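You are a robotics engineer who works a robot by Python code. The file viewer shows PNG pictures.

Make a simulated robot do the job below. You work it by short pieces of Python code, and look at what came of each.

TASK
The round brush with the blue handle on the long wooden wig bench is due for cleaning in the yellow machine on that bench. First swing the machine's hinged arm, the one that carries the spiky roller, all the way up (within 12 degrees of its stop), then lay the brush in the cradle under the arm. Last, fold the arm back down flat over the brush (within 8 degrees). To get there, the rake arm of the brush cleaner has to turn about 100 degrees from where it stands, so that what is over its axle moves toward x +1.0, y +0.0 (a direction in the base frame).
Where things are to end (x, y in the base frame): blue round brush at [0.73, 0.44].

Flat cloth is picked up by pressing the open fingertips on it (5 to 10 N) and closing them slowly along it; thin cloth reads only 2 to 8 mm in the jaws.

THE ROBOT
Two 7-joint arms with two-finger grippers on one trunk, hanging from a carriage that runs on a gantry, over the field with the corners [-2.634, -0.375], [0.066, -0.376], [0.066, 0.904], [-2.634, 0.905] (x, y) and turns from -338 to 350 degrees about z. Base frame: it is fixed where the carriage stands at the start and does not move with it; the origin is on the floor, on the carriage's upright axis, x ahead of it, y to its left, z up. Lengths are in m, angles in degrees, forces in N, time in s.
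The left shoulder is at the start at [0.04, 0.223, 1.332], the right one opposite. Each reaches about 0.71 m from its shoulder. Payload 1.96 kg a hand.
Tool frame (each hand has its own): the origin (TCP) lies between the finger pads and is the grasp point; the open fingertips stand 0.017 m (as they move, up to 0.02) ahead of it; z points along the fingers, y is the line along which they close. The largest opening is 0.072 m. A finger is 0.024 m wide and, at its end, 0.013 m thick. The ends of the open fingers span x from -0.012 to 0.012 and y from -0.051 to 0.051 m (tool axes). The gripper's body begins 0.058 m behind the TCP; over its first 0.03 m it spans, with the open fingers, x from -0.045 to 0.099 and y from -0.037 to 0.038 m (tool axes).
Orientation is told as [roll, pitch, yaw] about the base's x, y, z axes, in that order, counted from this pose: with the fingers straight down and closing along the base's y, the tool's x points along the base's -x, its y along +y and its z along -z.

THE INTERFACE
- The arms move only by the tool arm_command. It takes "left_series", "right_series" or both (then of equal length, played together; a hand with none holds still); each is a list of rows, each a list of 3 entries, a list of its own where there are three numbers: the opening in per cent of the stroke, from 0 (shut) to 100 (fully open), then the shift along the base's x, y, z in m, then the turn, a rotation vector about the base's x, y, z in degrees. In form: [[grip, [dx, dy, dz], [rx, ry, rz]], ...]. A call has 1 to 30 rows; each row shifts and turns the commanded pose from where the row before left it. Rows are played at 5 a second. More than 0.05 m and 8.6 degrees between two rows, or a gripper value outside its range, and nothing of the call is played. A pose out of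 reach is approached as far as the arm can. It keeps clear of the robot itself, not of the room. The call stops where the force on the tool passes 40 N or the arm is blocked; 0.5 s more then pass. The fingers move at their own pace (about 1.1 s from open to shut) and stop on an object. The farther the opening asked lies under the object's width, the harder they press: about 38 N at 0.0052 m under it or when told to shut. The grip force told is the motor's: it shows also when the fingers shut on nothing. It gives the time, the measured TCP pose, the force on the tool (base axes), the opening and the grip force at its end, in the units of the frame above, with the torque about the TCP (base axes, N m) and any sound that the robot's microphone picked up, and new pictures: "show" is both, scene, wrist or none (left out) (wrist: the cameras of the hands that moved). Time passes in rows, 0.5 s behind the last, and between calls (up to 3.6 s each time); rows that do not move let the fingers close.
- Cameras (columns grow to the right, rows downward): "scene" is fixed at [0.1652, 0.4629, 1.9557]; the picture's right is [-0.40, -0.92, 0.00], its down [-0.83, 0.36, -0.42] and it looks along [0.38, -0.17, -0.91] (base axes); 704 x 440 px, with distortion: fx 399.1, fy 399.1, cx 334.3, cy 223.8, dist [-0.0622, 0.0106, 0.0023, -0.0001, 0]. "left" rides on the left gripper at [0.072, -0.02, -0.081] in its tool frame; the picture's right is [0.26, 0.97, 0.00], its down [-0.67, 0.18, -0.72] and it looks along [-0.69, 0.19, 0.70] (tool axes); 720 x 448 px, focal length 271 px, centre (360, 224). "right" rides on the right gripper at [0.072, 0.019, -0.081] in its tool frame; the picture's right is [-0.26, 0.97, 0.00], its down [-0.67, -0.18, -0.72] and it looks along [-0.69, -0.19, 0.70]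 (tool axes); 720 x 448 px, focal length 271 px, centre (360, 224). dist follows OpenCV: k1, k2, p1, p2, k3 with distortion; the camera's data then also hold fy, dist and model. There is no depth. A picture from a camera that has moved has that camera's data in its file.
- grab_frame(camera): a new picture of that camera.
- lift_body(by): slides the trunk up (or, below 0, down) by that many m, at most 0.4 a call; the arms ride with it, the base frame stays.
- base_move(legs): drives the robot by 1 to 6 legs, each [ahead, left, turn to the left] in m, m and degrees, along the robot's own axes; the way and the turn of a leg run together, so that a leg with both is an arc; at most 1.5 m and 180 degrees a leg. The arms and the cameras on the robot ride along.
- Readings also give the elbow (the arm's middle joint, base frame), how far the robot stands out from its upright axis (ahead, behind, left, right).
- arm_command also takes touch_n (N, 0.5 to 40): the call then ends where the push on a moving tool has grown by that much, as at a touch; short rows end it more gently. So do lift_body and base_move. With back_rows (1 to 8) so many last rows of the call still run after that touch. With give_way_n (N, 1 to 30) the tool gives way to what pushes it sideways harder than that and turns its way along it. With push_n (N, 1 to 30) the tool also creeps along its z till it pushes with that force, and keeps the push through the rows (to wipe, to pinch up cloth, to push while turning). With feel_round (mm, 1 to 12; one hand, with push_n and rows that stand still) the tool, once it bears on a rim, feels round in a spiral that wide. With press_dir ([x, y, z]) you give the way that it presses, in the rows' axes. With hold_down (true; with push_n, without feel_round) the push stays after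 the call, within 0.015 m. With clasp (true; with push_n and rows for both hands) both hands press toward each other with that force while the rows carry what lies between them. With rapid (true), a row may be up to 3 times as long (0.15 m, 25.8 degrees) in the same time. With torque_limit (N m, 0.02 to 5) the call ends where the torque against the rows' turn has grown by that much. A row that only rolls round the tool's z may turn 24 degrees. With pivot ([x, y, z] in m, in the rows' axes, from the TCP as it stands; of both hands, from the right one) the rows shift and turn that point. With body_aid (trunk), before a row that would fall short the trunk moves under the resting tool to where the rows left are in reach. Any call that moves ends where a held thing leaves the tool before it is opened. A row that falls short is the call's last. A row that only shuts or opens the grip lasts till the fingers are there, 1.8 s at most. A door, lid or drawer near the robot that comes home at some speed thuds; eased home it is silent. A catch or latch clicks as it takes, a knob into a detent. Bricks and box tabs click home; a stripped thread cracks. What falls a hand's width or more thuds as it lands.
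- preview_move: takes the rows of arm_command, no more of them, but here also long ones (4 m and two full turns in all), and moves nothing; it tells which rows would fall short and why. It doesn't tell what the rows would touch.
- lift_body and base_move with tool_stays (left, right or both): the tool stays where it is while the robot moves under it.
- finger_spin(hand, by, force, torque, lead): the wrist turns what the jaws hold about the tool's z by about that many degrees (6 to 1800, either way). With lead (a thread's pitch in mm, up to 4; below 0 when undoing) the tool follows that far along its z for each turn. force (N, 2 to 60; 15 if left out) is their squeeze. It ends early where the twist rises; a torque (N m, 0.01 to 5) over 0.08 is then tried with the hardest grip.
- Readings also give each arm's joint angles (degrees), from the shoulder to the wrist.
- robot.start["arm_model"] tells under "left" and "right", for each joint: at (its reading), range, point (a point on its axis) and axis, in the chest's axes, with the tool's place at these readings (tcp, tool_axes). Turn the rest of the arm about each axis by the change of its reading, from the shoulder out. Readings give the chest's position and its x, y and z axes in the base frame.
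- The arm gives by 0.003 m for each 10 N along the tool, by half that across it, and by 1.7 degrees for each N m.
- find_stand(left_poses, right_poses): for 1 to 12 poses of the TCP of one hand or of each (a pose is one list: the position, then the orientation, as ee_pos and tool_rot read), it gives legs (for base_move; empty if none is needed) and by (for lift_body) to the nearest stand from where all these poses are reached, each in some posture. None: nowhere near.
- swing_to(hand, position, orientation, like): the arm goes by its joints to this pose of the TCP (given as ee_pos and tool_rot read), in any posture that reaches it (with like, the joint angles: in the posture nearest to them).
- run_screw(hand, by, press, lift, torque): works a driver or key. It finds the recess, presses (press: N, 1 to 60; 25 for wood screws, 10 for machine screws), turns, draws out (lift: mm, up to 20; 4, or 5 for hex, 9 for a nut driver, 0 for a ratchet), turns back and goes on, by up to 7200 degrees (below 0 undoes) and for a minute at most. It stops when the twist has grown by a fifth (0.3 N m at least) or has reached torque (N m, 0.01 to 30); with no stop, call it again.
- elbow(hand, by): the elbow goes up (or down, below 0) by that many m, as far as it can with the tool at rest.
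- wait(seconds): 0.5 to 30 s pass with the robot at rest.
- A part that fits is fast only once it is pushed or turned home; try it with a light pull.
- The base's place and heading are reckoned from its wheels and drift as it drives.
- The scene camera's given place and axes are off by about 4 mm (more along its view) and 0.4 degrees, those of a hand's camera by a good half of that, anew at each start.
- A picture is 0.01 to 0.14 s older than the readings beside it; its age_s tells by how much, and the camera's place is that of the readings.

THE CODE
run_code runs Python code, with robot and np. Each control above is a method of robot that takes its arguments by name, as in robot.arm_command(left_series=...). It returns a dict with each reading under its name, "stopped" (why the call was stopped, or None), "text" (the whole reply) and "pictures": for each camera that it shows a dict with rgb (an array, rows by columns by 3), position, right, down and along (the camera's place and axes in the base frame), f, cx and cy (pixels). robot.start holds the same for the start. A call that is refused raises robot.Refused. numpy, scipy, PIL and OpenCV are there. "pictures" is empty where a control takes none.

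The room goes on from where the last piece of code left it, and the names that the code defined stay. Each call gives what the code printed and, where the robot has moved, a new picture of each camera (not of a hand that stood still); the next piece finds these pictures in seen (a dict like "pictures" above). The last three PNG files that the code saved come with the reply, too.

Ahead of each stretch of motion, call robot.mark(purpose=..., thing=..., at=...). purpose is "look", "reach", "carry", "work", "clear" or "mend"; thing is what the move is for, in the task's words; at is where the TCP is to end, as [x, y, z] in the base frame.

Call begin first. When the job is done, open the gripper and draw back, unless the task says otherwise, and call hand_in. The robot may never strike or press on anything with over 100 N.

Request:
begin()

```text
The code runs in /workdir/runs/start0.
time_s: 0.0
left_ee_pos: [0.297, 0.3533, 1.3053]
left_tool_rot: [0.0, 0.0, 0.0]
left_force: [-0.7, -0.3, -0.6]
left_wrist_torque: [0.01, 0.02, 0.0]
left_width: 0.0718
left_finger_force: 0.0
left_joint angles: [169.6, -10.1, -42.5, 117.0, -28.7, -58.8, -16.3]
left_elbow: [0.1072, 0.1947, 1.583]
right_ee_pos: [0.3669, 0.0224, 1.3406]
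right_tool_rot: [0.0, -0.1, -0.1]
right_force: [-0.4, 0.1, -0.3]
right_wrist_torque: [-0.01, 0.0, 0.01]
right_width: 0.0721
right_finger_force: 0.1
right_joint angles: [153.3, -14.0, 48.5, 73.3, 45.4, -74.2, 4.8]
right_elbow: [0.1666, -0.1364, 1.5441]
trunk travel left (down, up): [-0.655, 0.185]
robot x, y, heading: [-0.0004, -0.003, -0.2]
stands out: [0.412, 0.094, 0.405, 0.284]
chest position: [0.001, 0.0008, 1.3322]
chest axes: [[1.0, 0.0, 0.0], [0.0, 1.0, 0.0], [0.0, 0.0, 1.0]]
at 0 s; pictures: scene, right, left
```

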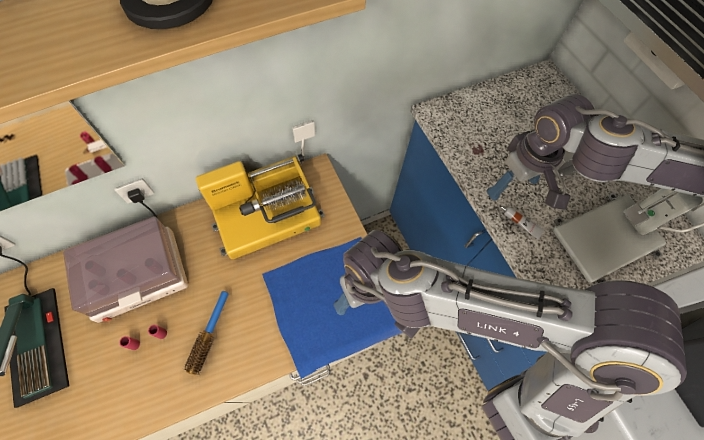

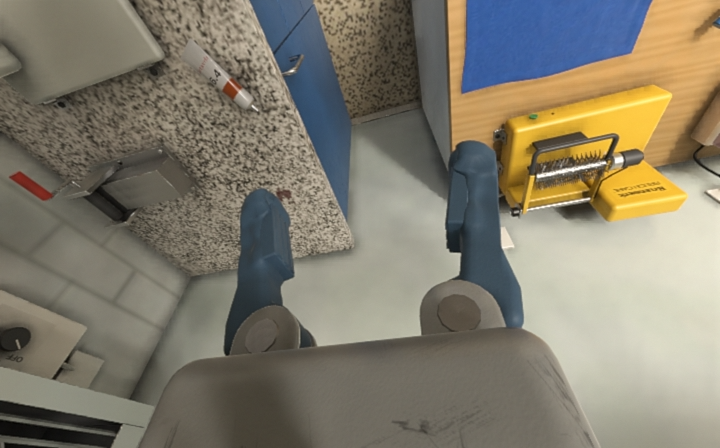

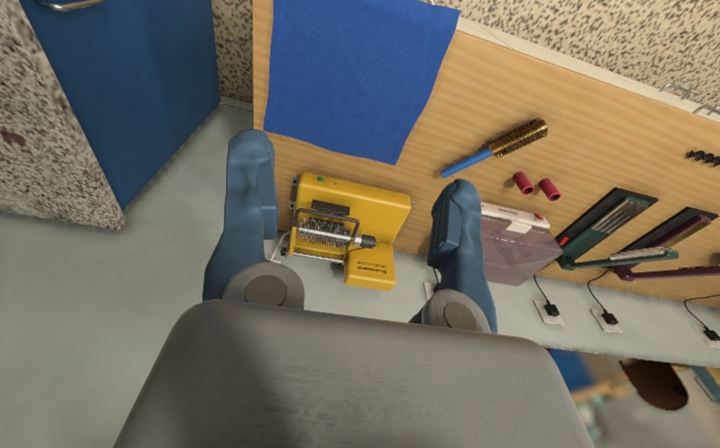

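```python
from PIL import Image
import cv2, json
S=robot.start
print(S.keys())
print(S['arm_model'])
P0=S['pictures']
for k,v in P0.items():
    print(k,{a:b for a,b in v.items() if a!='rgb'})
def crop(p,box,s,name):
    im=Image.fromarray(p['rgb'] if isinstance(p,dict) else p).crop(box)
    im=im.resize((im.width*s,im.height*s),Image.BICUBIC); im.save(name)
crop(P0['scene'],(180,130,350,280),6,'a.png')
crop(P0['left'],(265,150,435,300),6,'b.png')
crop(P0['right'],(480,70,700,240),5,'c.png')
```

```text
dict_keys(['stopped', 'text', 'time_s', 'left_ee_pos', 'left_tool_rot', 'left_force', 'left_wrist_torque', 'left_width', 'left_finger_force', 'left_joint angles', 'left_elbow', 'right_ee_pos', 'right_tool_rot', 'right_force', 'right_wrist_torque', 'right_width', 'right_finger_force', 'right_joint angles', 'right_elbow', 'trunk travel left (down, up)', 'robot x, y, heading', 'stands out', 'chest position', 'chest axes', 'pictures', 'arm_model'])
{'left': {'at': [169.6, -10.11, -42.47, 117.02, -28.73, -58.76, -16.31], 'range': [[-66.0, 170.0], [-23.0, 147.0], [-147.0, 147.0], [2.0, 144.0], [-84.0, 84.0], [-115.0, 115.0], [-172.0, 172.0]], 'point': [[0.04, 0.1579, 0.0], [0.04, 0.2227, 0.0], [0.0539, 0.209, 0.0757], [0.1071, 0.1954, 0.2519], [0.2401, 0.3365, 0.1829], [0.2971, 0.3532, 0.1469], [0.2971, 0.3532, 0.0919]], 'axis': [[0.0, -1.0, 0.0], [-0.9836, 0.0, 0.1806], [-0.1778, 0.1755, -0.9683], [-0.6407, 0.7262, 0.2493], [0.4977, 0.1456, 0.855], [0.2808, -0.9598, 0.0], [-0.0001, 0.0, 1.0]], 'slides': [False, False, False, False, False, False, False], 'tcp': [0.2971, 0.3532, -0.0261], 'tool_axes': [[-1.0, 0.0001, -0.0001], [0.0001, 1.0, 0.0], [0.0001, 0.0, -1.0]]}, 'right': {'at': [153.29, -14.01, 48.52, 73.27, 45.38, -74.23, 4.78], 'range': [[-66.0, 170.0], [-23.0, 147.0],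 [-147.0, 147.0], [2.0, 144.0], [-84.0, 84.0], [-115.0, 115.0], [-172.0, 172.0]], 'point': [[0.04, -0.1579, 0.0], [0.04, -0.2227, 0.0], [0.0741, -0.2037, 0.0678], [0.1678, -0.1394, 0.2131], [0.3006, 0.0175, 0.2009], [0.3671, 0.0231, 0.1821], [0.3671, 0.0231, 0.1271]], 'axis': [[0.0, -1.0, 0.0], [0.8933, 0.0, -0.4494], [0.436, 0.2421, 0.8667], [-0.7414, 0.6426, 0.1934], [-0.2707, -0.0226, -0.9624], [0.0838, -0.9965, -0.0001], [0.0002, 0.0001, -1.0]], 'slides': [False, False, False, False, False, False, False], 'tcp': [0.3672, 0.0231, 0.0091], 'tool_axes': [[-1.0, -0.0005, -0.0002], [-0.0005, 1.0, 0.0001], [0.0002, 0.0001, -1.0]]}}
scene {'position': array([0.1652, 0.4629, 1.9557]), 'right': array([-0.3966, -0.918 ,  0.    ]), 'down': array([-0.8343,  0.3604, -0.4173]), 'along': array([ 0.383 , -0.1655, -0.9088]), 'f': 399.1, 'cx': 334.3, 'cy': 223.8, 'fy': 399.1, 'dist': array([-0.0622,  0.0106,  0.0023, -0.0001,  0.    ]), 'model': 'radial', 'age_s': 0.125}
right {'position': array([0.2951, 0.0427, 1.4209]), 'right': array([2.619e-01, 9.651e-01, 7.000e-04]), 'down': array([ 0.6734, -0.1832,  0.7162]), 'along': array([ 0.6913, -0.1871, -0.6979]), 'f': 270.8, 'cx': 360.0, 'cy': 224.0, 'age_s': 0.104}
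left {'position': array([0.2232, 0.3334, 1.3861]), 'right': array([-2.625e-01,  9.649e-01,  9.000e-04]), 'down': array([0.6738, 0.1827, 0.7159]), 'along': array([ 0.6906,  0.1886, -0.6982]), 'f': 270.8, 'cx': 360.0, 'cy': 224.0, 'age_s': 0.115}
at 0 s; pictures: a.png, b.png, c.png
```

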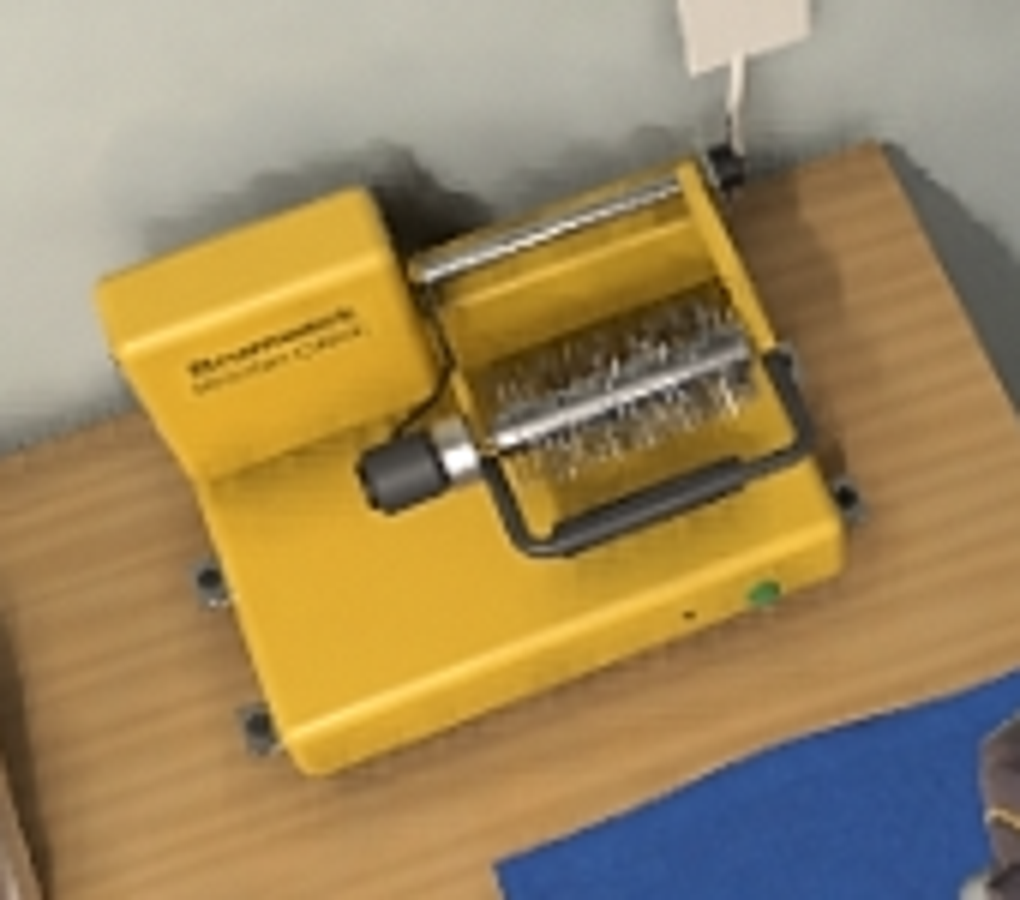

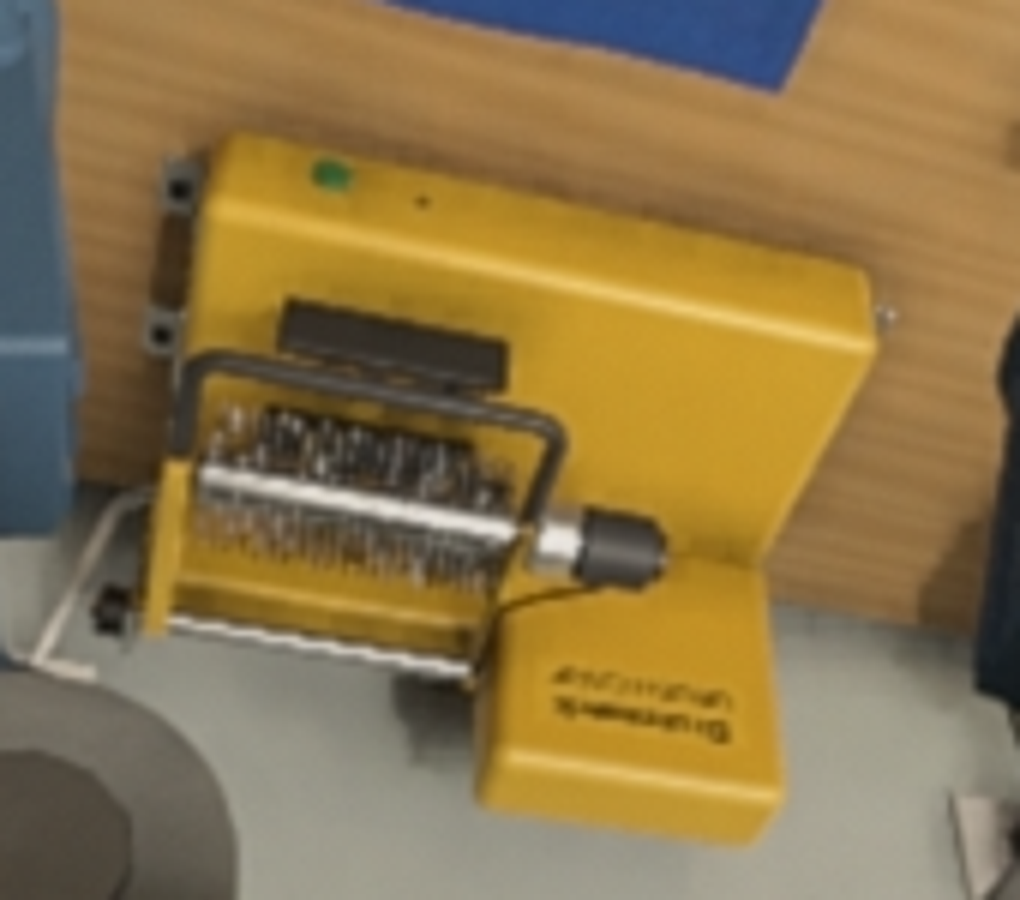

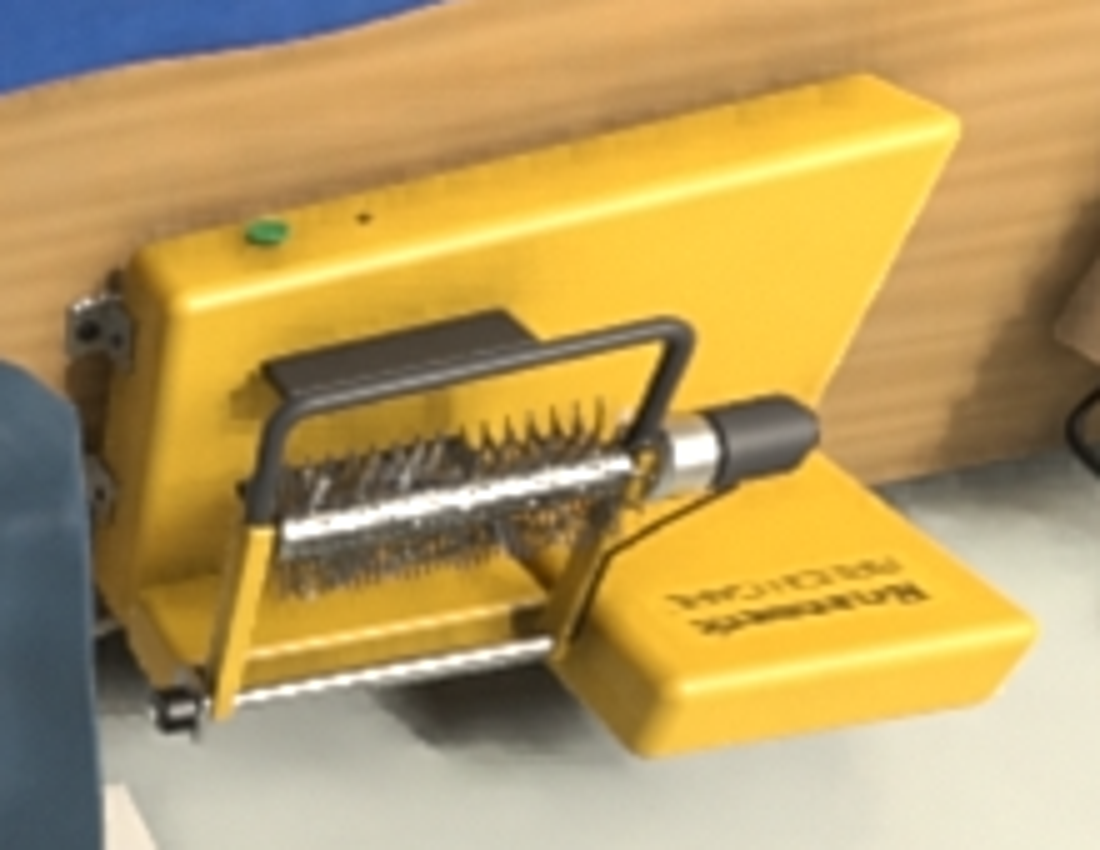

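```python
def ray(p,u,v):
    x=(u-p['cx'])/p['f']; y=(v-p['cy'])/p.get('fy',p['f'])
    if 'dist' in p:
        K=np.array([[p['f'],0,p['cx']],[0,p['fy'],p['cy']],[0,0,1]])
        x,y=cv2.undistortPoints(np.array([[[u,v]]],float),K,np.array(p['dist']))[0,0]
    d=np.array(p['along'])+x*np.array(p['right'])+y*np.array(p['down'])
    return np.array(p['position']),d/np.linalg.norm(d)
def proj(p,X):
    X=np.atleast_2d(X)-np.array(p['position'])
    c=np.stack([X@p['right'],X@p['down'],X@p['along']],1)
    K=np.array([[p['f'],0,p['cx']],[0,p.get('fy',p['f']),p['cy']],[0,0,1]])
    r=cv2.projectPoints(c.astype(float),np.zeros(3),np.zeros(3),K,np.array(p.get('dist',np.zeros(5)),float))[0][:,0]
    return r
def tri(rs):
    A=np.zeros((3,3));b=np.zeros(3)
    for o,d in rs:
        M=np.eye(3)-np.outer(d,d);A+=M;b+=M@o
    X=np.linalg.solve(A,b)
    return X,[round(1000*np.linalg.norm(np.cross(X-o,d)),1) for o,d in rs]
def onz(r,z):
    o,d=r; return o+d*(z-o[2])/d[2]
def cr(p,box,s,uv): return ray(p,box[0]+(uv[0]+.5)/s-.5,box[1]+(uv[1]+.5)/s-.5)
np.set_printoptions(precision=4,suppress=True)
F={'green':((765,594),(332,175),(267,232)),'led':((689,614),(422,202),(364,217)),'knob':((727,168),(112,612),(177,708)),
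'axL':((425,275),(470,670),(552,648)),'axR':((680,188),(168,622),(240,700)),'hL':((535,550),(555,420),(685,325)),'hR':((808,448),(200,358),(283,408)),
'rL':((497,440),(517,532),(630,465)),'rR':((748,345),(203,475),(285,533)),'mot':((365,480),(663,555),(818,425)),
'baseFLtop':((285,735),(872,348),(957,122)),'baseFRtop':((835,520),(205,208),(180,305)),'towerFL':((115,350),(778,795),(1033,625)),'towerFR':((385,255),(490,757),(678,690))}
for k,(a,b,c) in F.items():
    print(k,*tri([cr(P0['scene'],(180,130),6,a),cr(P0['left'],(265,150),6,b),cr(P0['right'],(480,70),5,c)]))
crop(P0['scene'],(160,275,260,385),8,'a.png')
crop(P0['left'],(430,105,570,205),8,'b.png')
```

```text
green [0.653  0.3439 0.8257] [np.float64(6.8), np.float64(5.7), np.float64(2.9)]
led [0.6572 0.3839 0.826 ] [np.float64(7.4), np.float64(6.1), np.float64(3.3)]
knob [0.8333 0.2865 0.9351] [np.float64(6.7), np.float64(5.6), np.float64(4.5)]
axL [0.8324 0.4484 0.938 ] [np.float64(7.1), np.float64(7.0), np.float64(4.1)]
axR [0.8291 0.3124 0.9396] [np.float64(5.9), np.float64(6.4), np.float64(4.6)]
hL [0.6674 0.4468 0.9355] [np.float64(8.1), np.float64(8.0), np.float64(4.4)]
hR [0.6694 0.3079 0.9328] [np.float64(6.5), np.float64(5.3), np.float64(3.6)]
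rL [0.7278 0.4453 0.9415] [np.float64(7.5), np.float64(6.6), np.float64(3.7)]
rR [0.7298 0.3156 0.9391] [np.float64(7.5), np.float64(6.6), np.float64(4.3)]
mot [0.7287 0.5103 0.9412] [np.float64(10.7), np.float64(8.3), np.float64(5.6)]
baseFLtop [0.6634 0.5915 0.8519] [np.float64(8.0), np.float64(5.4), np.float64(3.9)]
baseFRtop [0.6637 0.2978 0.8525] [np.float64(8.1), np.float64(6.7), np.float64(4.4)]
towerFL [0.8182 0.5935 0.9882] [np.float64(6.7), np.float64(5.3), np.float64(4.9)]
towerFR [0.8135 0.4601 0.994 ] [np.float64(5.8), np.float64(6.0), np.float64(5.1)]
at 0 s; pictures: a.png, b.png
```

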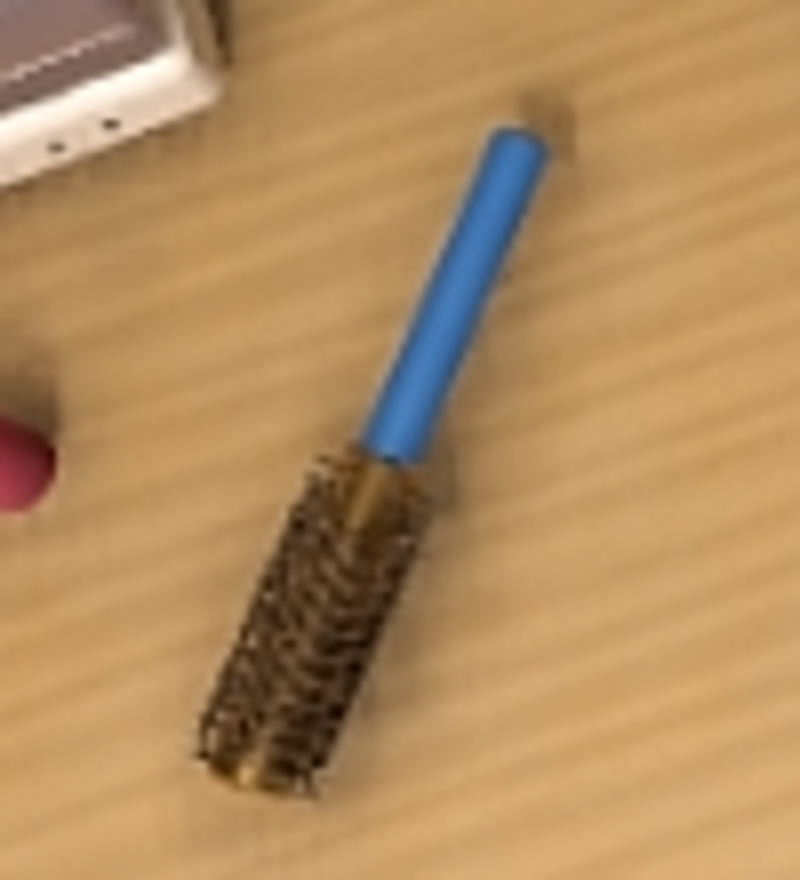

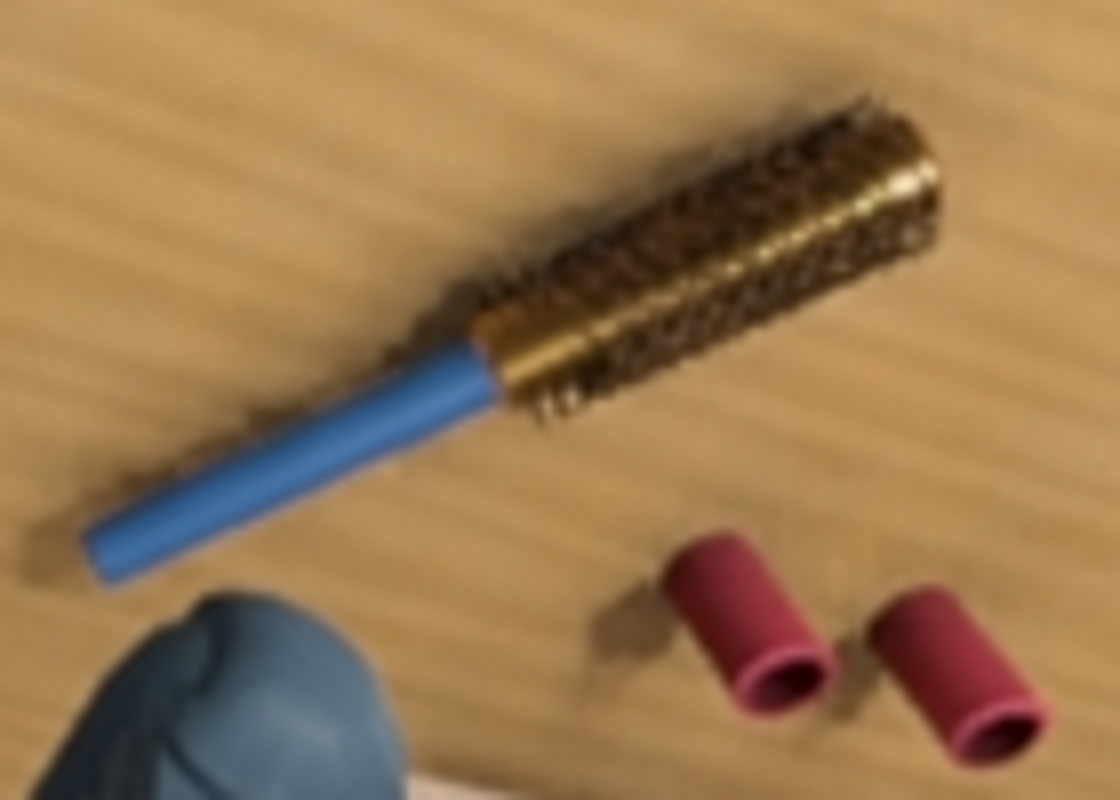

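```python
from scipy.optimize import least_squares
from scipy.spatial.transform import Rotation as Rot
def px(box,s,uv): return (box[0]+(uv[0]+.5)/s-.5,box[1]+(uv[1]+.5)/s-.5)
OBS=[] # (point, camname, pic, uv)
for k,(a,b,c) in F.items():
    OBS+= [(k,'scene',P0['scene'],px((180,130),6,a)),(k,'left',P0['left'],px((265,150),6,b)),(k,'right',P0['right'],px((480,70),5,c))]
for k,(a,b) in {'bh_end':((522,138),(96,560)),'bh_neck':((392,452),(486,370)),'b_tip':((258,782),(915,172))}.items():
    OBS+= [(k,'scene',P0['scene'],px((160,275),8,a)),(k,'left',P0['left'],px((430,105),8,b))]
CN=['scene','left','right']
def corr(p,e):
    q=dict(p);R=np.stack([p['right'],p['down'],p['along']],1)
    u,_,vt=np.linalg.svd(R);R=u@vt
    q['position']=np.array(p['position'])+R@e[:3]
    R2=R@Rot.from_rotvec(e[3:]).as_matrix()
    q['right'],q['down'],q['along']=R2.T
    return q
SIG={'scene':np.r_[.003,.003,.006,[np.radians(.3)]*3],'left':np.r_[.0015,.0015,.003,[np.radians(.2)]*3],'right':np.r_[.0015,.0015,.003,[np.radians(.2)]*3]}
def BA(OBS,extra=None):
    names=sorted({o[0] for o in OBS})
    X0=[tri([ray(o[2],*o[3]) for o in OBS if o[0]==n])[0] for n in names]
    def res(x):
        E={c:x[6*i:6*i+6]*SIG[c] for i,c in enumerate(CN)}
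        X=dict(zip(names,x[18:].reshape(-1,3)))
        r=[x[:18]]
        for n,c,p,uv in OBS: r.append((proj(corr(p,E[c]),X[n])[0]-uv)/0.7)
        if extra: r.append(extra(X))
        return np.concatenate(r)
    s=least_squares(res,np.r_[np.zeros(18),np.ravel(X0)],loss='soft_l1',f_scale=2,x_scale='jac')
    E={c:s.x[6*i:6*i+6]*SIG[c] for i,c in enumerate(CN)}
    print(s.x[:18].reshape(3,6), np.sqrt(np.mean(s.fun[18:]**2))*.7)
    return E,dict(zip(names,s.x[18:].reshape(-1,3)))
E,X=BA(OBS)
for k,v in X.items(): print(k,v)
crop(P0['scene'],(0,0,400,260),3,'a.png')
crop(P0['left'],(400,200,720,448),4,'b.png')
```

```text
[[ 0.077   0.6797 -0.1091 -1.2794  0.191  -0.1898]
 [-0.0015  0.7888 -0.168  -1.1135  0.1298 -0.4998]
 [-0.2342 -0.4071  0.5608  0.5249 -0.6857 -0.0373]] 0.3497013678710616
axL [0.8281 0.4478 0.9388]
axR [0.823  0.3122 0.9421]
b_tip [0.3797 0.7831 0.8354]
baseFLtop [0.6612 0.592  0.85  ]
baseFRtop [0.6593 0.2978 0.8543]
bh_end [0.5578 0.6374 0.825 ]
bh_neck [0.4656 0.712  0.8299]
green [0.6505 0.3441 0.8252]
hL [0.6643 0.4469 0.9359]
hR [0.6657 0.3079 0.9338]
knob [0.827  0.2865 0.9377]
led [0.6545 0.384  0.8254]
mot [0.724  0.5101 0.942 ]
rL [0.7247 0.4451 0.9413]
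rR [0.7253 0.3157 0.9405]
towerFL [0.8142 0.5929 0.9881]
towerFR [0.8084 0.4595 0.9951]
at 0 s; pictures: a.png, b.png
```

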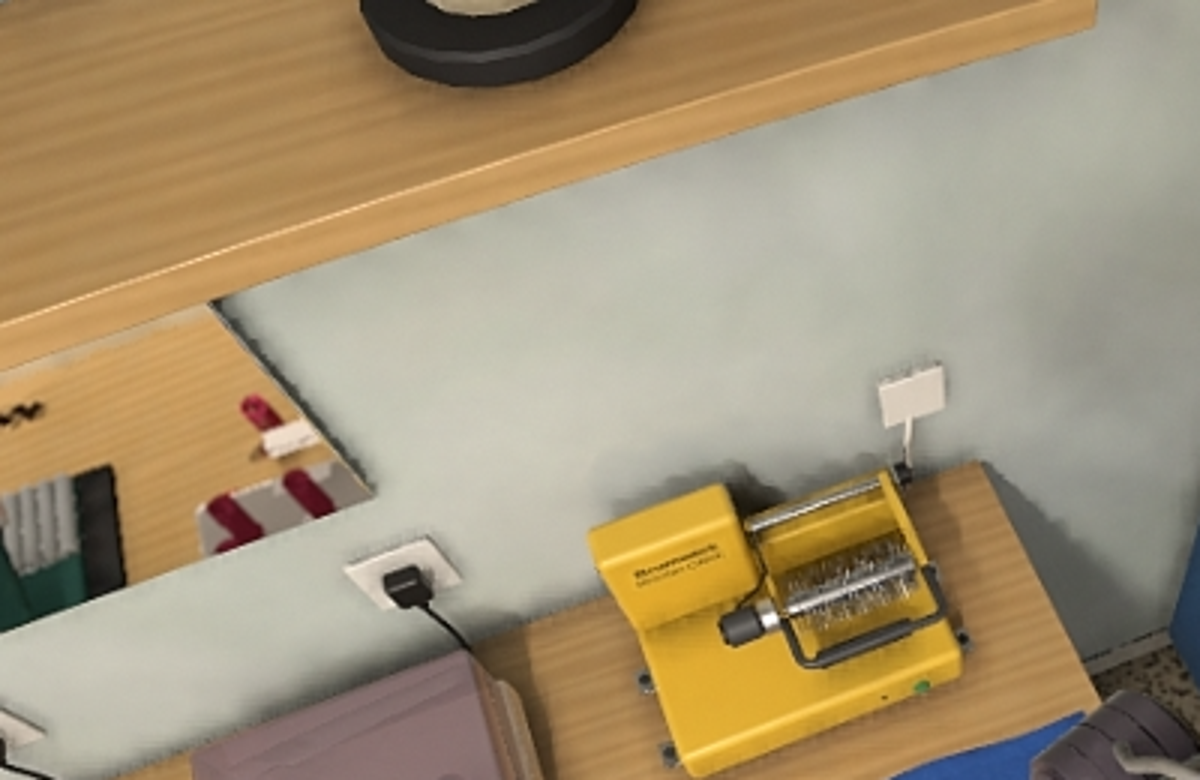

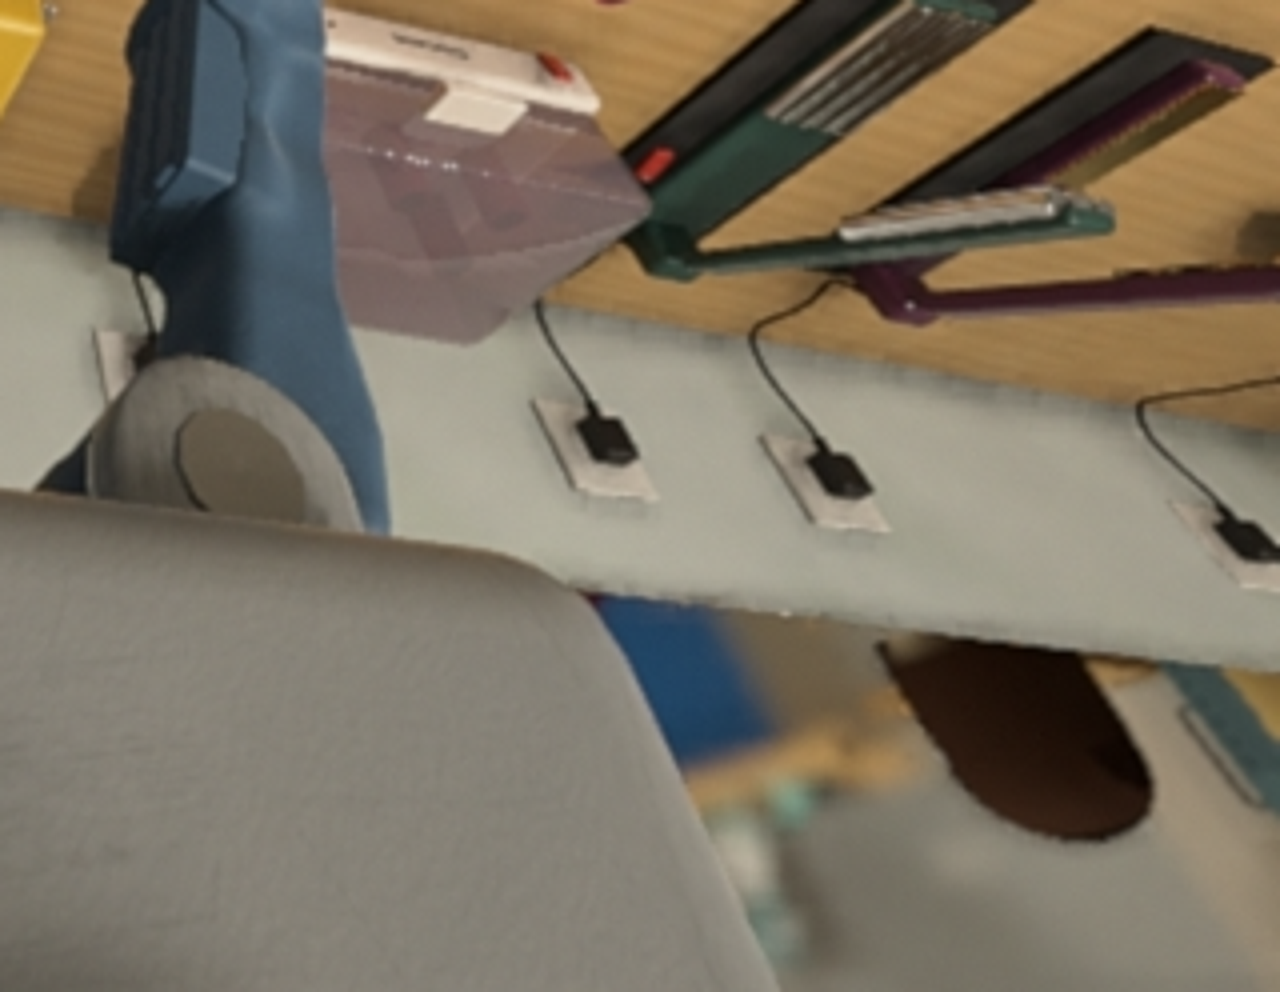

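```python
C0={c:corr(P0[c],E[c]) for c in CN}
print('bench back corner',onz(ray(C0['scene'],326.5,154),0.80))
print('cloth corner',tri([cr(C0['scene'],(180,130),6,(497,863)),cr(C0['left'],(265,150),6,(780,92)),ray(C0['right'],632,53)]))
print('screw',tri([cr(C0['scene'],(180,130),6,(845,497)),cr(C0['left'],(265,150),6,(178,188)),cr(C0['right'],(480,70),5,(87,331))]))
print('bench front',onz(ray(C0['scene'],290,378),0.80),onz(ray(C0['scene'],150,436),0.80))
for uv in [(365,9),(200,58),(0,122)]:
    o,d=ray(C0['scene'],*uv)
    print(uv,[o+d*(x-o[0])/d[0] for x in (.55,.6,.65,.7)])
print('cradle front L top',tri([cr(C0['left'],(265,150),6,(505,388)),cr(C0['right'],(480,70),5,(535,340)),cr(C0['scene'],(180,130),6,(555,528))]))
print('cradle front L bot',tri([cr(C0['left'],(265,150),6,(508,342)),cr(C0['right'],(480,70),5,(500,308)),cr(C0['scene'],(180,130),6,(570,555))]))
print('cradle front R bot',tri([cr(C0['left'],(265,150),6,(288,298)),cr(C0['right'],(480,70),5,(262,363)),cr(C0['scene'],(180,130),6,(748,485))]))
print('cradle front R top',tri([cr(C0['left'],(265,150),6,(278,348)),cr(C0['right'],(480,70),5,(280,402)),cr(C0['scene'],(180,130),6,(738,455))]))
crop(P0['scene'],(320,200,704,440),3,'a.png')
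crop(P0['scene'],(470,80,704,230),5,'b.png')
```

```text
bench back corner [0.895  0.1755 0.8   ]
cloth corner (array([0.5755, 0.5197, 0.8048]), [np.float64(0.9), np.float64(1.1), np.float64(1.8)])
screw (array([0.696 , 0.2804, 0.7996]), [np.float64(0.4), np.float64(0.4), np.float64(0.3)])
bench front [0.2662 0.5488 0.8   ] [0.2735 0.9397 0.8   ]
(365, 9) [array([0.55  , 0.2551, 1.6269]), array([0.6   , 0.2282, 1.5844]), array([0.65  , 0.2012, 1.5419]), array([0.7   , 0.1743, 1.4994])]
(200, 58) [array([0.55  , 0.4627, 1.6268]), array([0.6   , 0.4626, 1.5844]), array([0.65  , 0.4624, 1.5419]), array([0.7   , 0.4623, 1.4994])]
(0, 122) [array([0.55  , 0.6854, 1.629 ]), array([0.6   , 0.714 , 1.5868]), array([0.65  , 0.7427, 1.5446]), array([0.7   , 0.7714, 1.5024])]
cradle front L top (array([0.6975, 0.4328, 0.8841]), [np.float64(0.6), np.float64(0.9), np.float64(0.6)])
cradle front L bot (array([0.6931, 0.431 , 0.8601]), [np.float64(1.7), np.float64(0.7), np.float64(1.2)])
cradle front R bot (array([0.6936, 0.3346, 0.8605]), [np.float64(1.8), np.float64(0.5), np.float64(1.5)])
cradle front R top (array([0.7014, 0.3348, 0.8822]), [np.float64(1.4), np.float64(0.7), np.float64(0.9)])
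at 0 s; pictures: a.png, b.png
```

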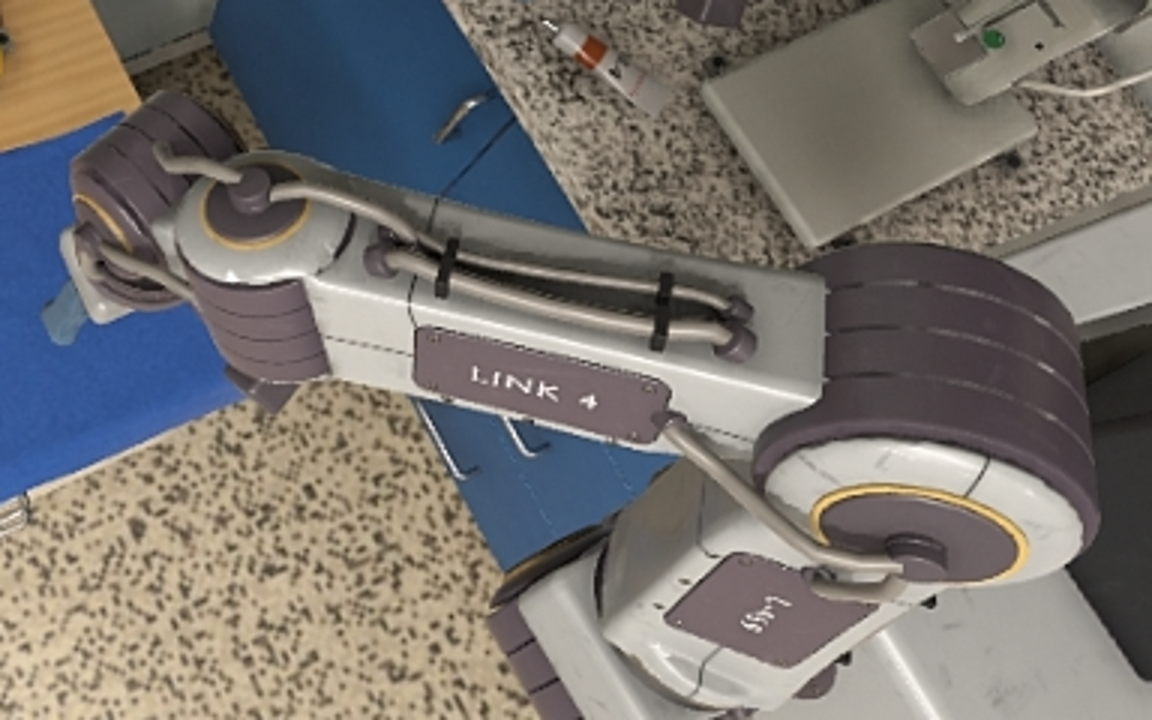

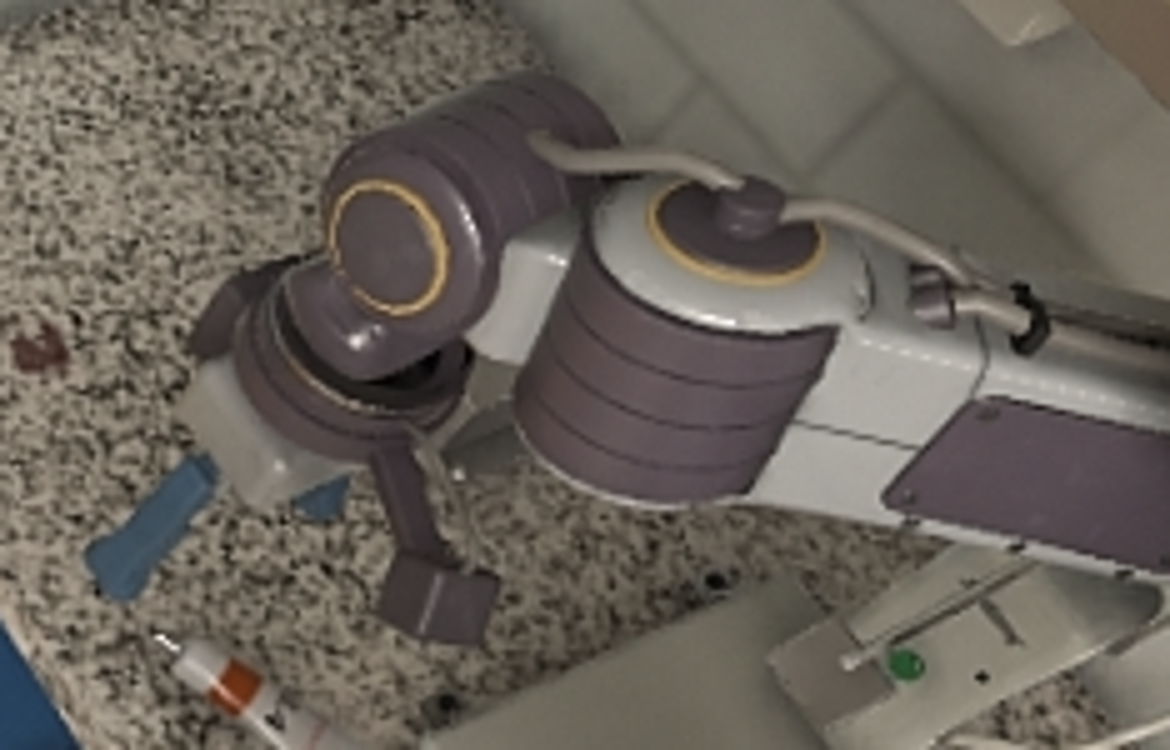

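```python
M=S['arm_model']['left']
AT=np.array(M['at']);RG=np.array(M['range']);PT=np.array(M['point']);AX=np.array(M['axis']);AX/=np.linalg.norm(AX,axis=1)[:,None]
R0=np.diag([-1.,1,-1])
def rod(a,t):
    K=np.array([[0,-a[2],a[1]],[a[2],0,-a[0]],[-a[1],a[0],0]]);return np.eye(3)+np.sin(t)*K+(1-np.cos(t))*K@K
def fk(q,pts=False):
    R=np.eye(3);t=np.zeros(3);P=[]
    for i in range(7):
        P.append(R@PT[i]+t)
        Ri=rod(AX[i],np.radians(q[i]-AT[i]));t=t+R@(PT[i]-Ri@PT[i]);R=R@Ri
    p=R@np.array(M['tcp'])+t
    return (p,R@R0,np.array(P)) if pts else (p,R@R0)
def Rz(a): return rod(np.array([0,0,1.]),np.radians(a))
def Ry(a): return rod(np.array([0,1.,0]),np.radians(a))
def rpy2R(r): return Rot.from_euler('xyz',r,degrees=True).as_matrix()@R0
def R2rpy(R): return Rot.from_matrix(R@R0).as_euler('xyz',degrees=True)
def Rbar(a,yaw): return Ry(-(90-a))@Rz(yaw)@R0   # a: degrees under the level
HX,HZ,RB=0.826,0.938,0.161
def bar(th,y=0.378,r=None):
    r=RB if r is None else r
    return np.array([HX-r*np.cos(np.radians(th)),y,HZ+r*np.sin(np.radians(th))])
def ik(p,R,q0):
    mid=RG.mean(1);h=(RG[:,1]-RG[:,0])/2
    def f(q):
        a,b=fk(q);return np.r_[(a-p)*1000,Rot.from_matrix(b@R.T).as_rotvec()*300,((q-mid)/h)**3*1.0,(q-q0)*0.003]
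    s=least_squares(f,np.clip(q0,RG[:,0]+.1,RG[:,1]-.1),bounds=(RG[:,0],RG[:,1]),max_nfev=80)
    return s.x,np.linalg.norm(s.fun[:6])
poses=[(bar(0),Rbar(25,-90)),(bar(50),Rbar(40,-90)),(bar(100),Rbar(55,-90)),(np.array([.49,.69,.95]),Rz(-39)@R0),(np.array([.49,.69,.825]),Rz(-39)@R0),(np.array([.62,.58,.98]),Rz(30)@R0),(np.array([.728,.48,.885]),Rbar(85,90)),(bar(100),Rbar(55,90)),(bar(0),Rbar(25,90))]
print(Rbar(25,-90))
pl=[list(p)+list(R2rpy(R)) for p,R in poses]
print(robot.find_stand(left_poses=pl))
for st in [(0.05,0.3,-45,1.2),(0.05,0.35,-60,1.2),(0.05,0.35,-60,1.3),(0.05,0.25,-60,1.2)]:
    print(st);q=AT.copy()
    for p,R in poses:
        Rc=Rz(st[2]);c=np.array([st[0],st[1],st[3]])
        q,e=ik(Rc.T@(p-c),Rc.T@R,q);print(np.round(q),round(e,1),Rc@fk(q,1)[2][3]+c)
```

```text
[[-0.      0.4226  0.9063]
 [ 1.      0.      0.    ]
 [-0.      0.9063 -0.4226]]
{'stopped': None, 'text': 'legs: [[0.0657, 0.3001, 0.0], [0.0, 0.0, -60.0]]\nby: -0.2', 'legs': [[0.0657, 0.3001, 0.0], [0.0, 0.0, -60.0]], 'by': -0.2, 'pictures': {}}
(0.05, 0.3, -45, 1.2)
[111.  17. -14. 113.  37.  58. -41.] 0.0 [0.4647 0.3196 1.2652]
[136.   7. -42. 108. -10.  16. -69.] 0.0 [0.4073 0.3289 1.3709]
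[117.  33. -31.  37. -13. -40. -71.] 0.0 [0.4847 0.3979 1.2759]
[131.  50. -90. 100. -53. -19. -61.] 0.0 [0.4675 0.5058 1.2956]
[110.  66. -58.  87. -40. -10. -59.] 0.0 [0.4712 0.5435 1.2149]
[130.  37. -70.  87. -44. -34.  33.] 0.0 [0.4696 0.4461 1.3171]
[108.  50. -14.  54.  -1. -42.  84.] 0.0 [0.4953 0.4572 1.2236]
[119.  36.  -9.  36.  15. -40.  82.] 0.0 [0.4855 0.4039 1.2756]
[123.  51.  -0. 114.  24.  67.  88.] 0.0 [0.4867 0.4666 1.2657]
(0.05, 0.35, -60, 1.2)
[103.  16. -23. 119.  47.  56. -11.] 0.0 [0.4569 0.2533 1.2309]
[128.   6. -64. 115. -24.  22. -61.] 0.0 [0.4137 0.2707 1.347 ]
[124.  36. -64.  51. -36. -26. -51.] 0.0 [0.4974 0.3658 1.2999]
[ 134.   63. -109.  103.  -64.  -13.  -62.] 0.0 [0.5052 0.4968 1.271 ]
[110.  78. -69.  91. -49.  -4. -59.] 0.0 [0.5029 0.532  1.1999]
[134.  45. -88.  94. -52. -27.  32.] 0.0 [0.4986 0.4251 1.3145]
[120.  57. -41.  66. -18. -34.  97.] 0.0 [0.5208 0.4368 1.2454]
[134.  39. -47.  57. -10. -31. 105.] 0.0 [0.493  0.3869 1.3189]
[132.  60. -12. 119.  41.  71. 107.] 0.0 [0.5164 0.4451 1.264 ]
(0.05, 0.35, -60, 1.3)
[ 78.  14. -16.  97.  52.  49.  -1.] 0.0 [0.4429 0.2529 1.2222]
[116.  16. -48. 109. -10.  33. -55.] 0.0 [0.4579 0.2765 1.3901]
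[111.  39. -53.  52. -28. -16. -53.] 0.0 [0.5112 0.3596 1.3503]
[111.  75. -76.  94. -55.  -3. -58.] 0.0 [0.5075 0.5203 1.3088]
[114. 101. -38.  73. -15. -12. -75.] 0.0 [0.4551 0.5986 1.2528]
[121.  57. -68.  87. -42. -19.  32.] 0.0 [0.5186 0.447  1.3538]
[ 78.  66.   9.  45.  -3. -35.  86.] 0.0 [0.5185 0.4558 1.2499]
[125.  62.   6.  50.  33. -14.  62.] 0.0 [0.5201 0.4365 1.3496]
[ 91.  68.  15. 101.   0.  75.  73.] 0.0 [0.5224 0.4535 1.275 ]
(0.05, 0.25, -60, 1.2)
[102.  29. -40. 120.  15.  74. -36.] 0.0 [0.495  0.2072 1.2238]
[124.  21. -82. 113. -47.  28. -77.] 0.0 [0.4631 0.2159 1.3278]
[130.  47. -74.  48. -43. -24. -57.] 0.0 [0.5069 0.3218 1.2956]
[ 154.   87. -147.   67.  -84.   -5.  -45.] 6.1 [0.4777 0.4767 1.207 ]
[105. 100. -64.  57. -54. -18. -53.] 0.0 [0.4481 0.5098 1.1704]
[ 145.   63. -105.   72.  -61.  -31.   33.] 0.0 [0.4987 0.4077 1.2808]
[120.  70. -49.  53. -29. -38.  94.] 0.0 [0.5153 0.3948 1.2177]
[137.  47. -67.  52. -31. -28. 111.] 0.0 [0.5015 0.3287 1.3083]
[116.  45. -50. 119. -37.  72.  82.] 0.0 [0.5152 0.2879 1.2595]
at 0 s; pictures: scene
```

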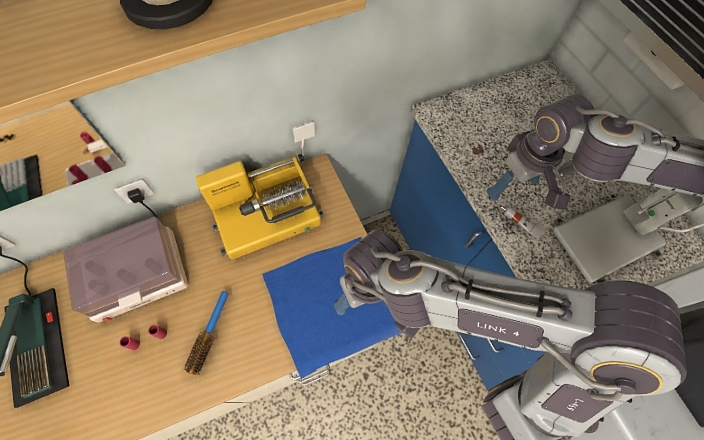

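```python
robot.mark(purpose="reach",thing="handle of the machine's hinged arm",at=[0.665,0.378,0.936])
th=-49.8
d=np.array([0.052+0.0004,0.32+0.003,0]);v=Rz(0.2-th/2)@d*np.radians(th/2)/np.sin(np.radians(th/2))
print(v)
r=robot.base_move(legs=[[float(v[0]),float(v[1]),th]]);print(r['text'])
if r['stopped'] is None:
    r=robot.lift_body(by=-0.12);print(r['text'])
```

```text
[-0.0924  0.3249  0.    ]
time_s: 2.7
left_ee_pos: [0.5127, 0.3279, 1.305]
left_tool_rot: [0.1, 0.0, -49.7]
left_force: [-1.0, -0.2, 0.4]
left_wrist_torque: [-0.02, 0.02, -0.01]
left_width: 0.0718
left_finger_force: 0.0
left_joint angles: [169.6, -10.1, -42.5, 117.0, -28.7, -58.8, -16.3]
left_elbow: [0.268, 0.369, 1.5844]
right_ee_pos: [0.307, 0.0589, 1.3414]
right_tool_rot: [0.1, -0.1, -49.4]
right_force: [-0.7, -0.8, 0.0]
right_wrist_torque: [0.01, 0.01, -0.01]
right_width: 0.0721
right_finger_force: 0.1
right_joint angles: [153.3, -14.0, 48.5, 73.3, 45.4, -74.2, 4.8]
right_elbow: [0.0539, 0.1056, 1.5452]
trunk travel left (down, up): [-0.655, 0.185]
robot x, y, heading: [0.0481, 0.3253, -49.3]
stands out: [0.412, 0.094, 0.405, 0.285]
chest position: [0.0515, 0.3237, 1.3323]
chest axes: [[0.6487, -0.7611, 0.0001], [0.7611, 0.6487, -0.0002], [0.0001, 0.0002, 1.0]]
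time_s: 4.6
left_ee_pos: [0.5135, 0.328, 1.1866]
left_tool_rot: [0.1, 0.0, -49.7]
left_force: [0.6, 0.3, -0.2]
left_wrist_torque: [0.01, 0.03, -0.03]
left_width: 0.0718
left_finger_force: 0.0
left_joint angles: [169.8, -10.1, -42.4, 116.9, -28.7, -59.0, -16.2]
left_elbow: [0.2705, 0.3707, 1.4606]
right_ee_pos: [0.3073, 0.0595, 1.2215]
right_tool_rot: [0.1, -0.1, -49.4]
right_force: [0.6, 0.3, 0.3]
right_wrist_torque: [-0.03, -0.02, 0.0]
right_width: 0.0721
right_finger_force: 0.0
right_joint angles: [153.4, -14.0, 48.4, 73.1, 45.3, -74.5, 4.7]
right_elbow: [0.0547, 0.1086, 1.4266]
trunk travel left (down, up): [-0.535, 0.305]
robot x, y, heading: [0.0482, 0.3255, -49.3]
stands out: [0.412, 0.094, 0.405, 0.284]
chest position: [0.0512, 0.3245, 1.2111]
chest axes: [[0.6485, -0.7612, -0.0001], [0.7612, 0.6485, 0.0], [0.0, -0.0001, 1.0]]
at 5 s; pictures: scene, right, left
```

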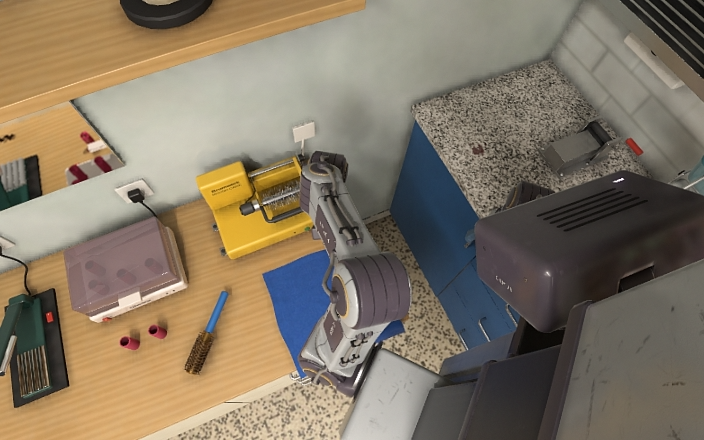

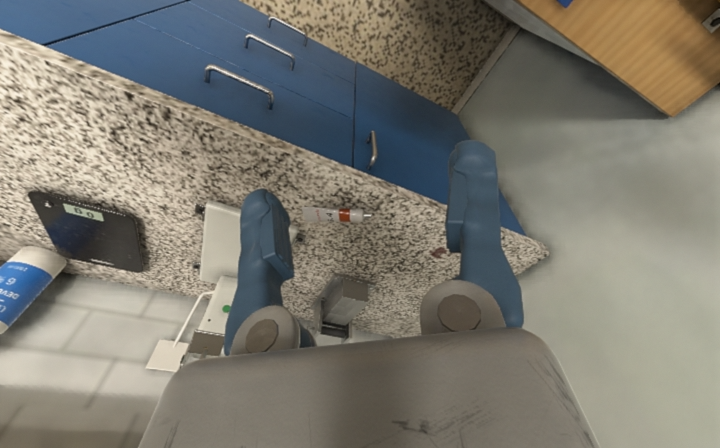

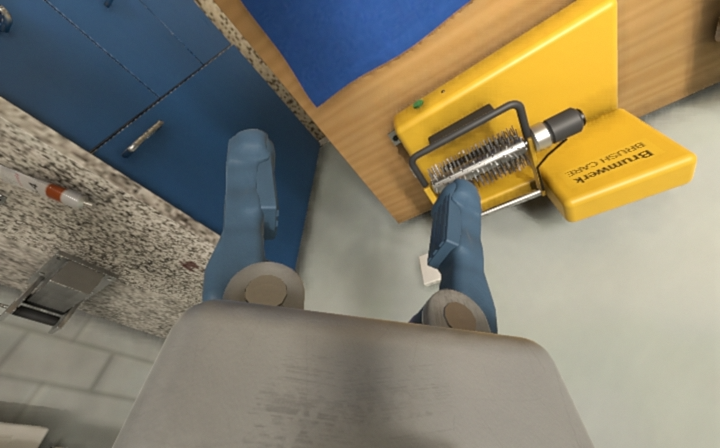

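```python
P1=dict(seen);last=r
from PIL import ImageDraw
def overlay(p,pts,box,s,name):
    im=Image.fromarray(p['rgb']).crop(box);im=im.resize((im.width*s,im.height*s),Image.BICUBIC);d=ImageDraw.Draw(im)
    for u,v in proj(p,np.array(pts)):
        u=(u-box[0]+.5)*s-.5;v=(v-box[1]+.5)*s-.5
        if abs(u)<5000 and abs(v)<5000: d.ellipse([u-3,v-3,u+3,v+3],outline=(255,0,0),width=2)
    im.save(name)
overlay(corr(P1['left'],E['left']),list(X.values()),(380,60,620,240),5,'a.png')
def cur(r=None):
    r=r or last
    return np.array(r['left_ee_pos']),rpy2R(r['left_tool_rot'])
def rows_from(path,start=None):
    p,R=start or cur();out=[]
    for g,p1,R1 in path:
        out.append([float(g),[float(x) for x in p1-p],[float(x) for x in Rot.from_matrix(R1@R.T).as_rotvec(degrees=True)]]);p,R=p1,R1
    return out
def bez(ctrl,Ra,Rb,ga,gb,n,ease=0.6,rs=(0,1)):
    out=[];rv=Rot.from_matrix(Rb@Ra.T).as_rotvec()
    for i in range(1,n+1):
        t=i/n;t=(1-ease)*t+ease*t*t*(3-2*t)
        c=[np.array(x,float) for x in ctrl]
        while len(c)>1: c=[(1-t)*a+t*b for a,b in zip(c,c[1:])]
        tr=np.clip((t-rs[0])/(rs[1]-rs[0]),0,1)
        out.append((ga+(gb-ga)*min(1,t*1.4),c[0],Rot.from_rotvec(rv*tr).as_matrix()@Ra))
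    return out
def mx(rows): return max(np.linalg.norm(x[1]) for x in rows),max(np.linalg.norm(x[2]) for x in rows)
p,R=cur();Rg=Rbar(25,-90);pre=bar(0)-0.065*Rg[:,2]
path=bez([p,[0.52,0.36,1.02],pre],R,Rg,100,50,14)
rows=rows_from(path);print(mx(rows))
full=path+[(50,bar(0),Rg)]+[(0,bar(t),Rbar(25+.35*t,-90)) for t in range(10,101,10)]
print(robot.preview_move(left_series=rows_from(full))['text'])
```

```text
(np.float64(0.023987451658566087), np.float64(6.951340858696502))
every row is in reach
at 5 s; pictures: scene, a.png
```

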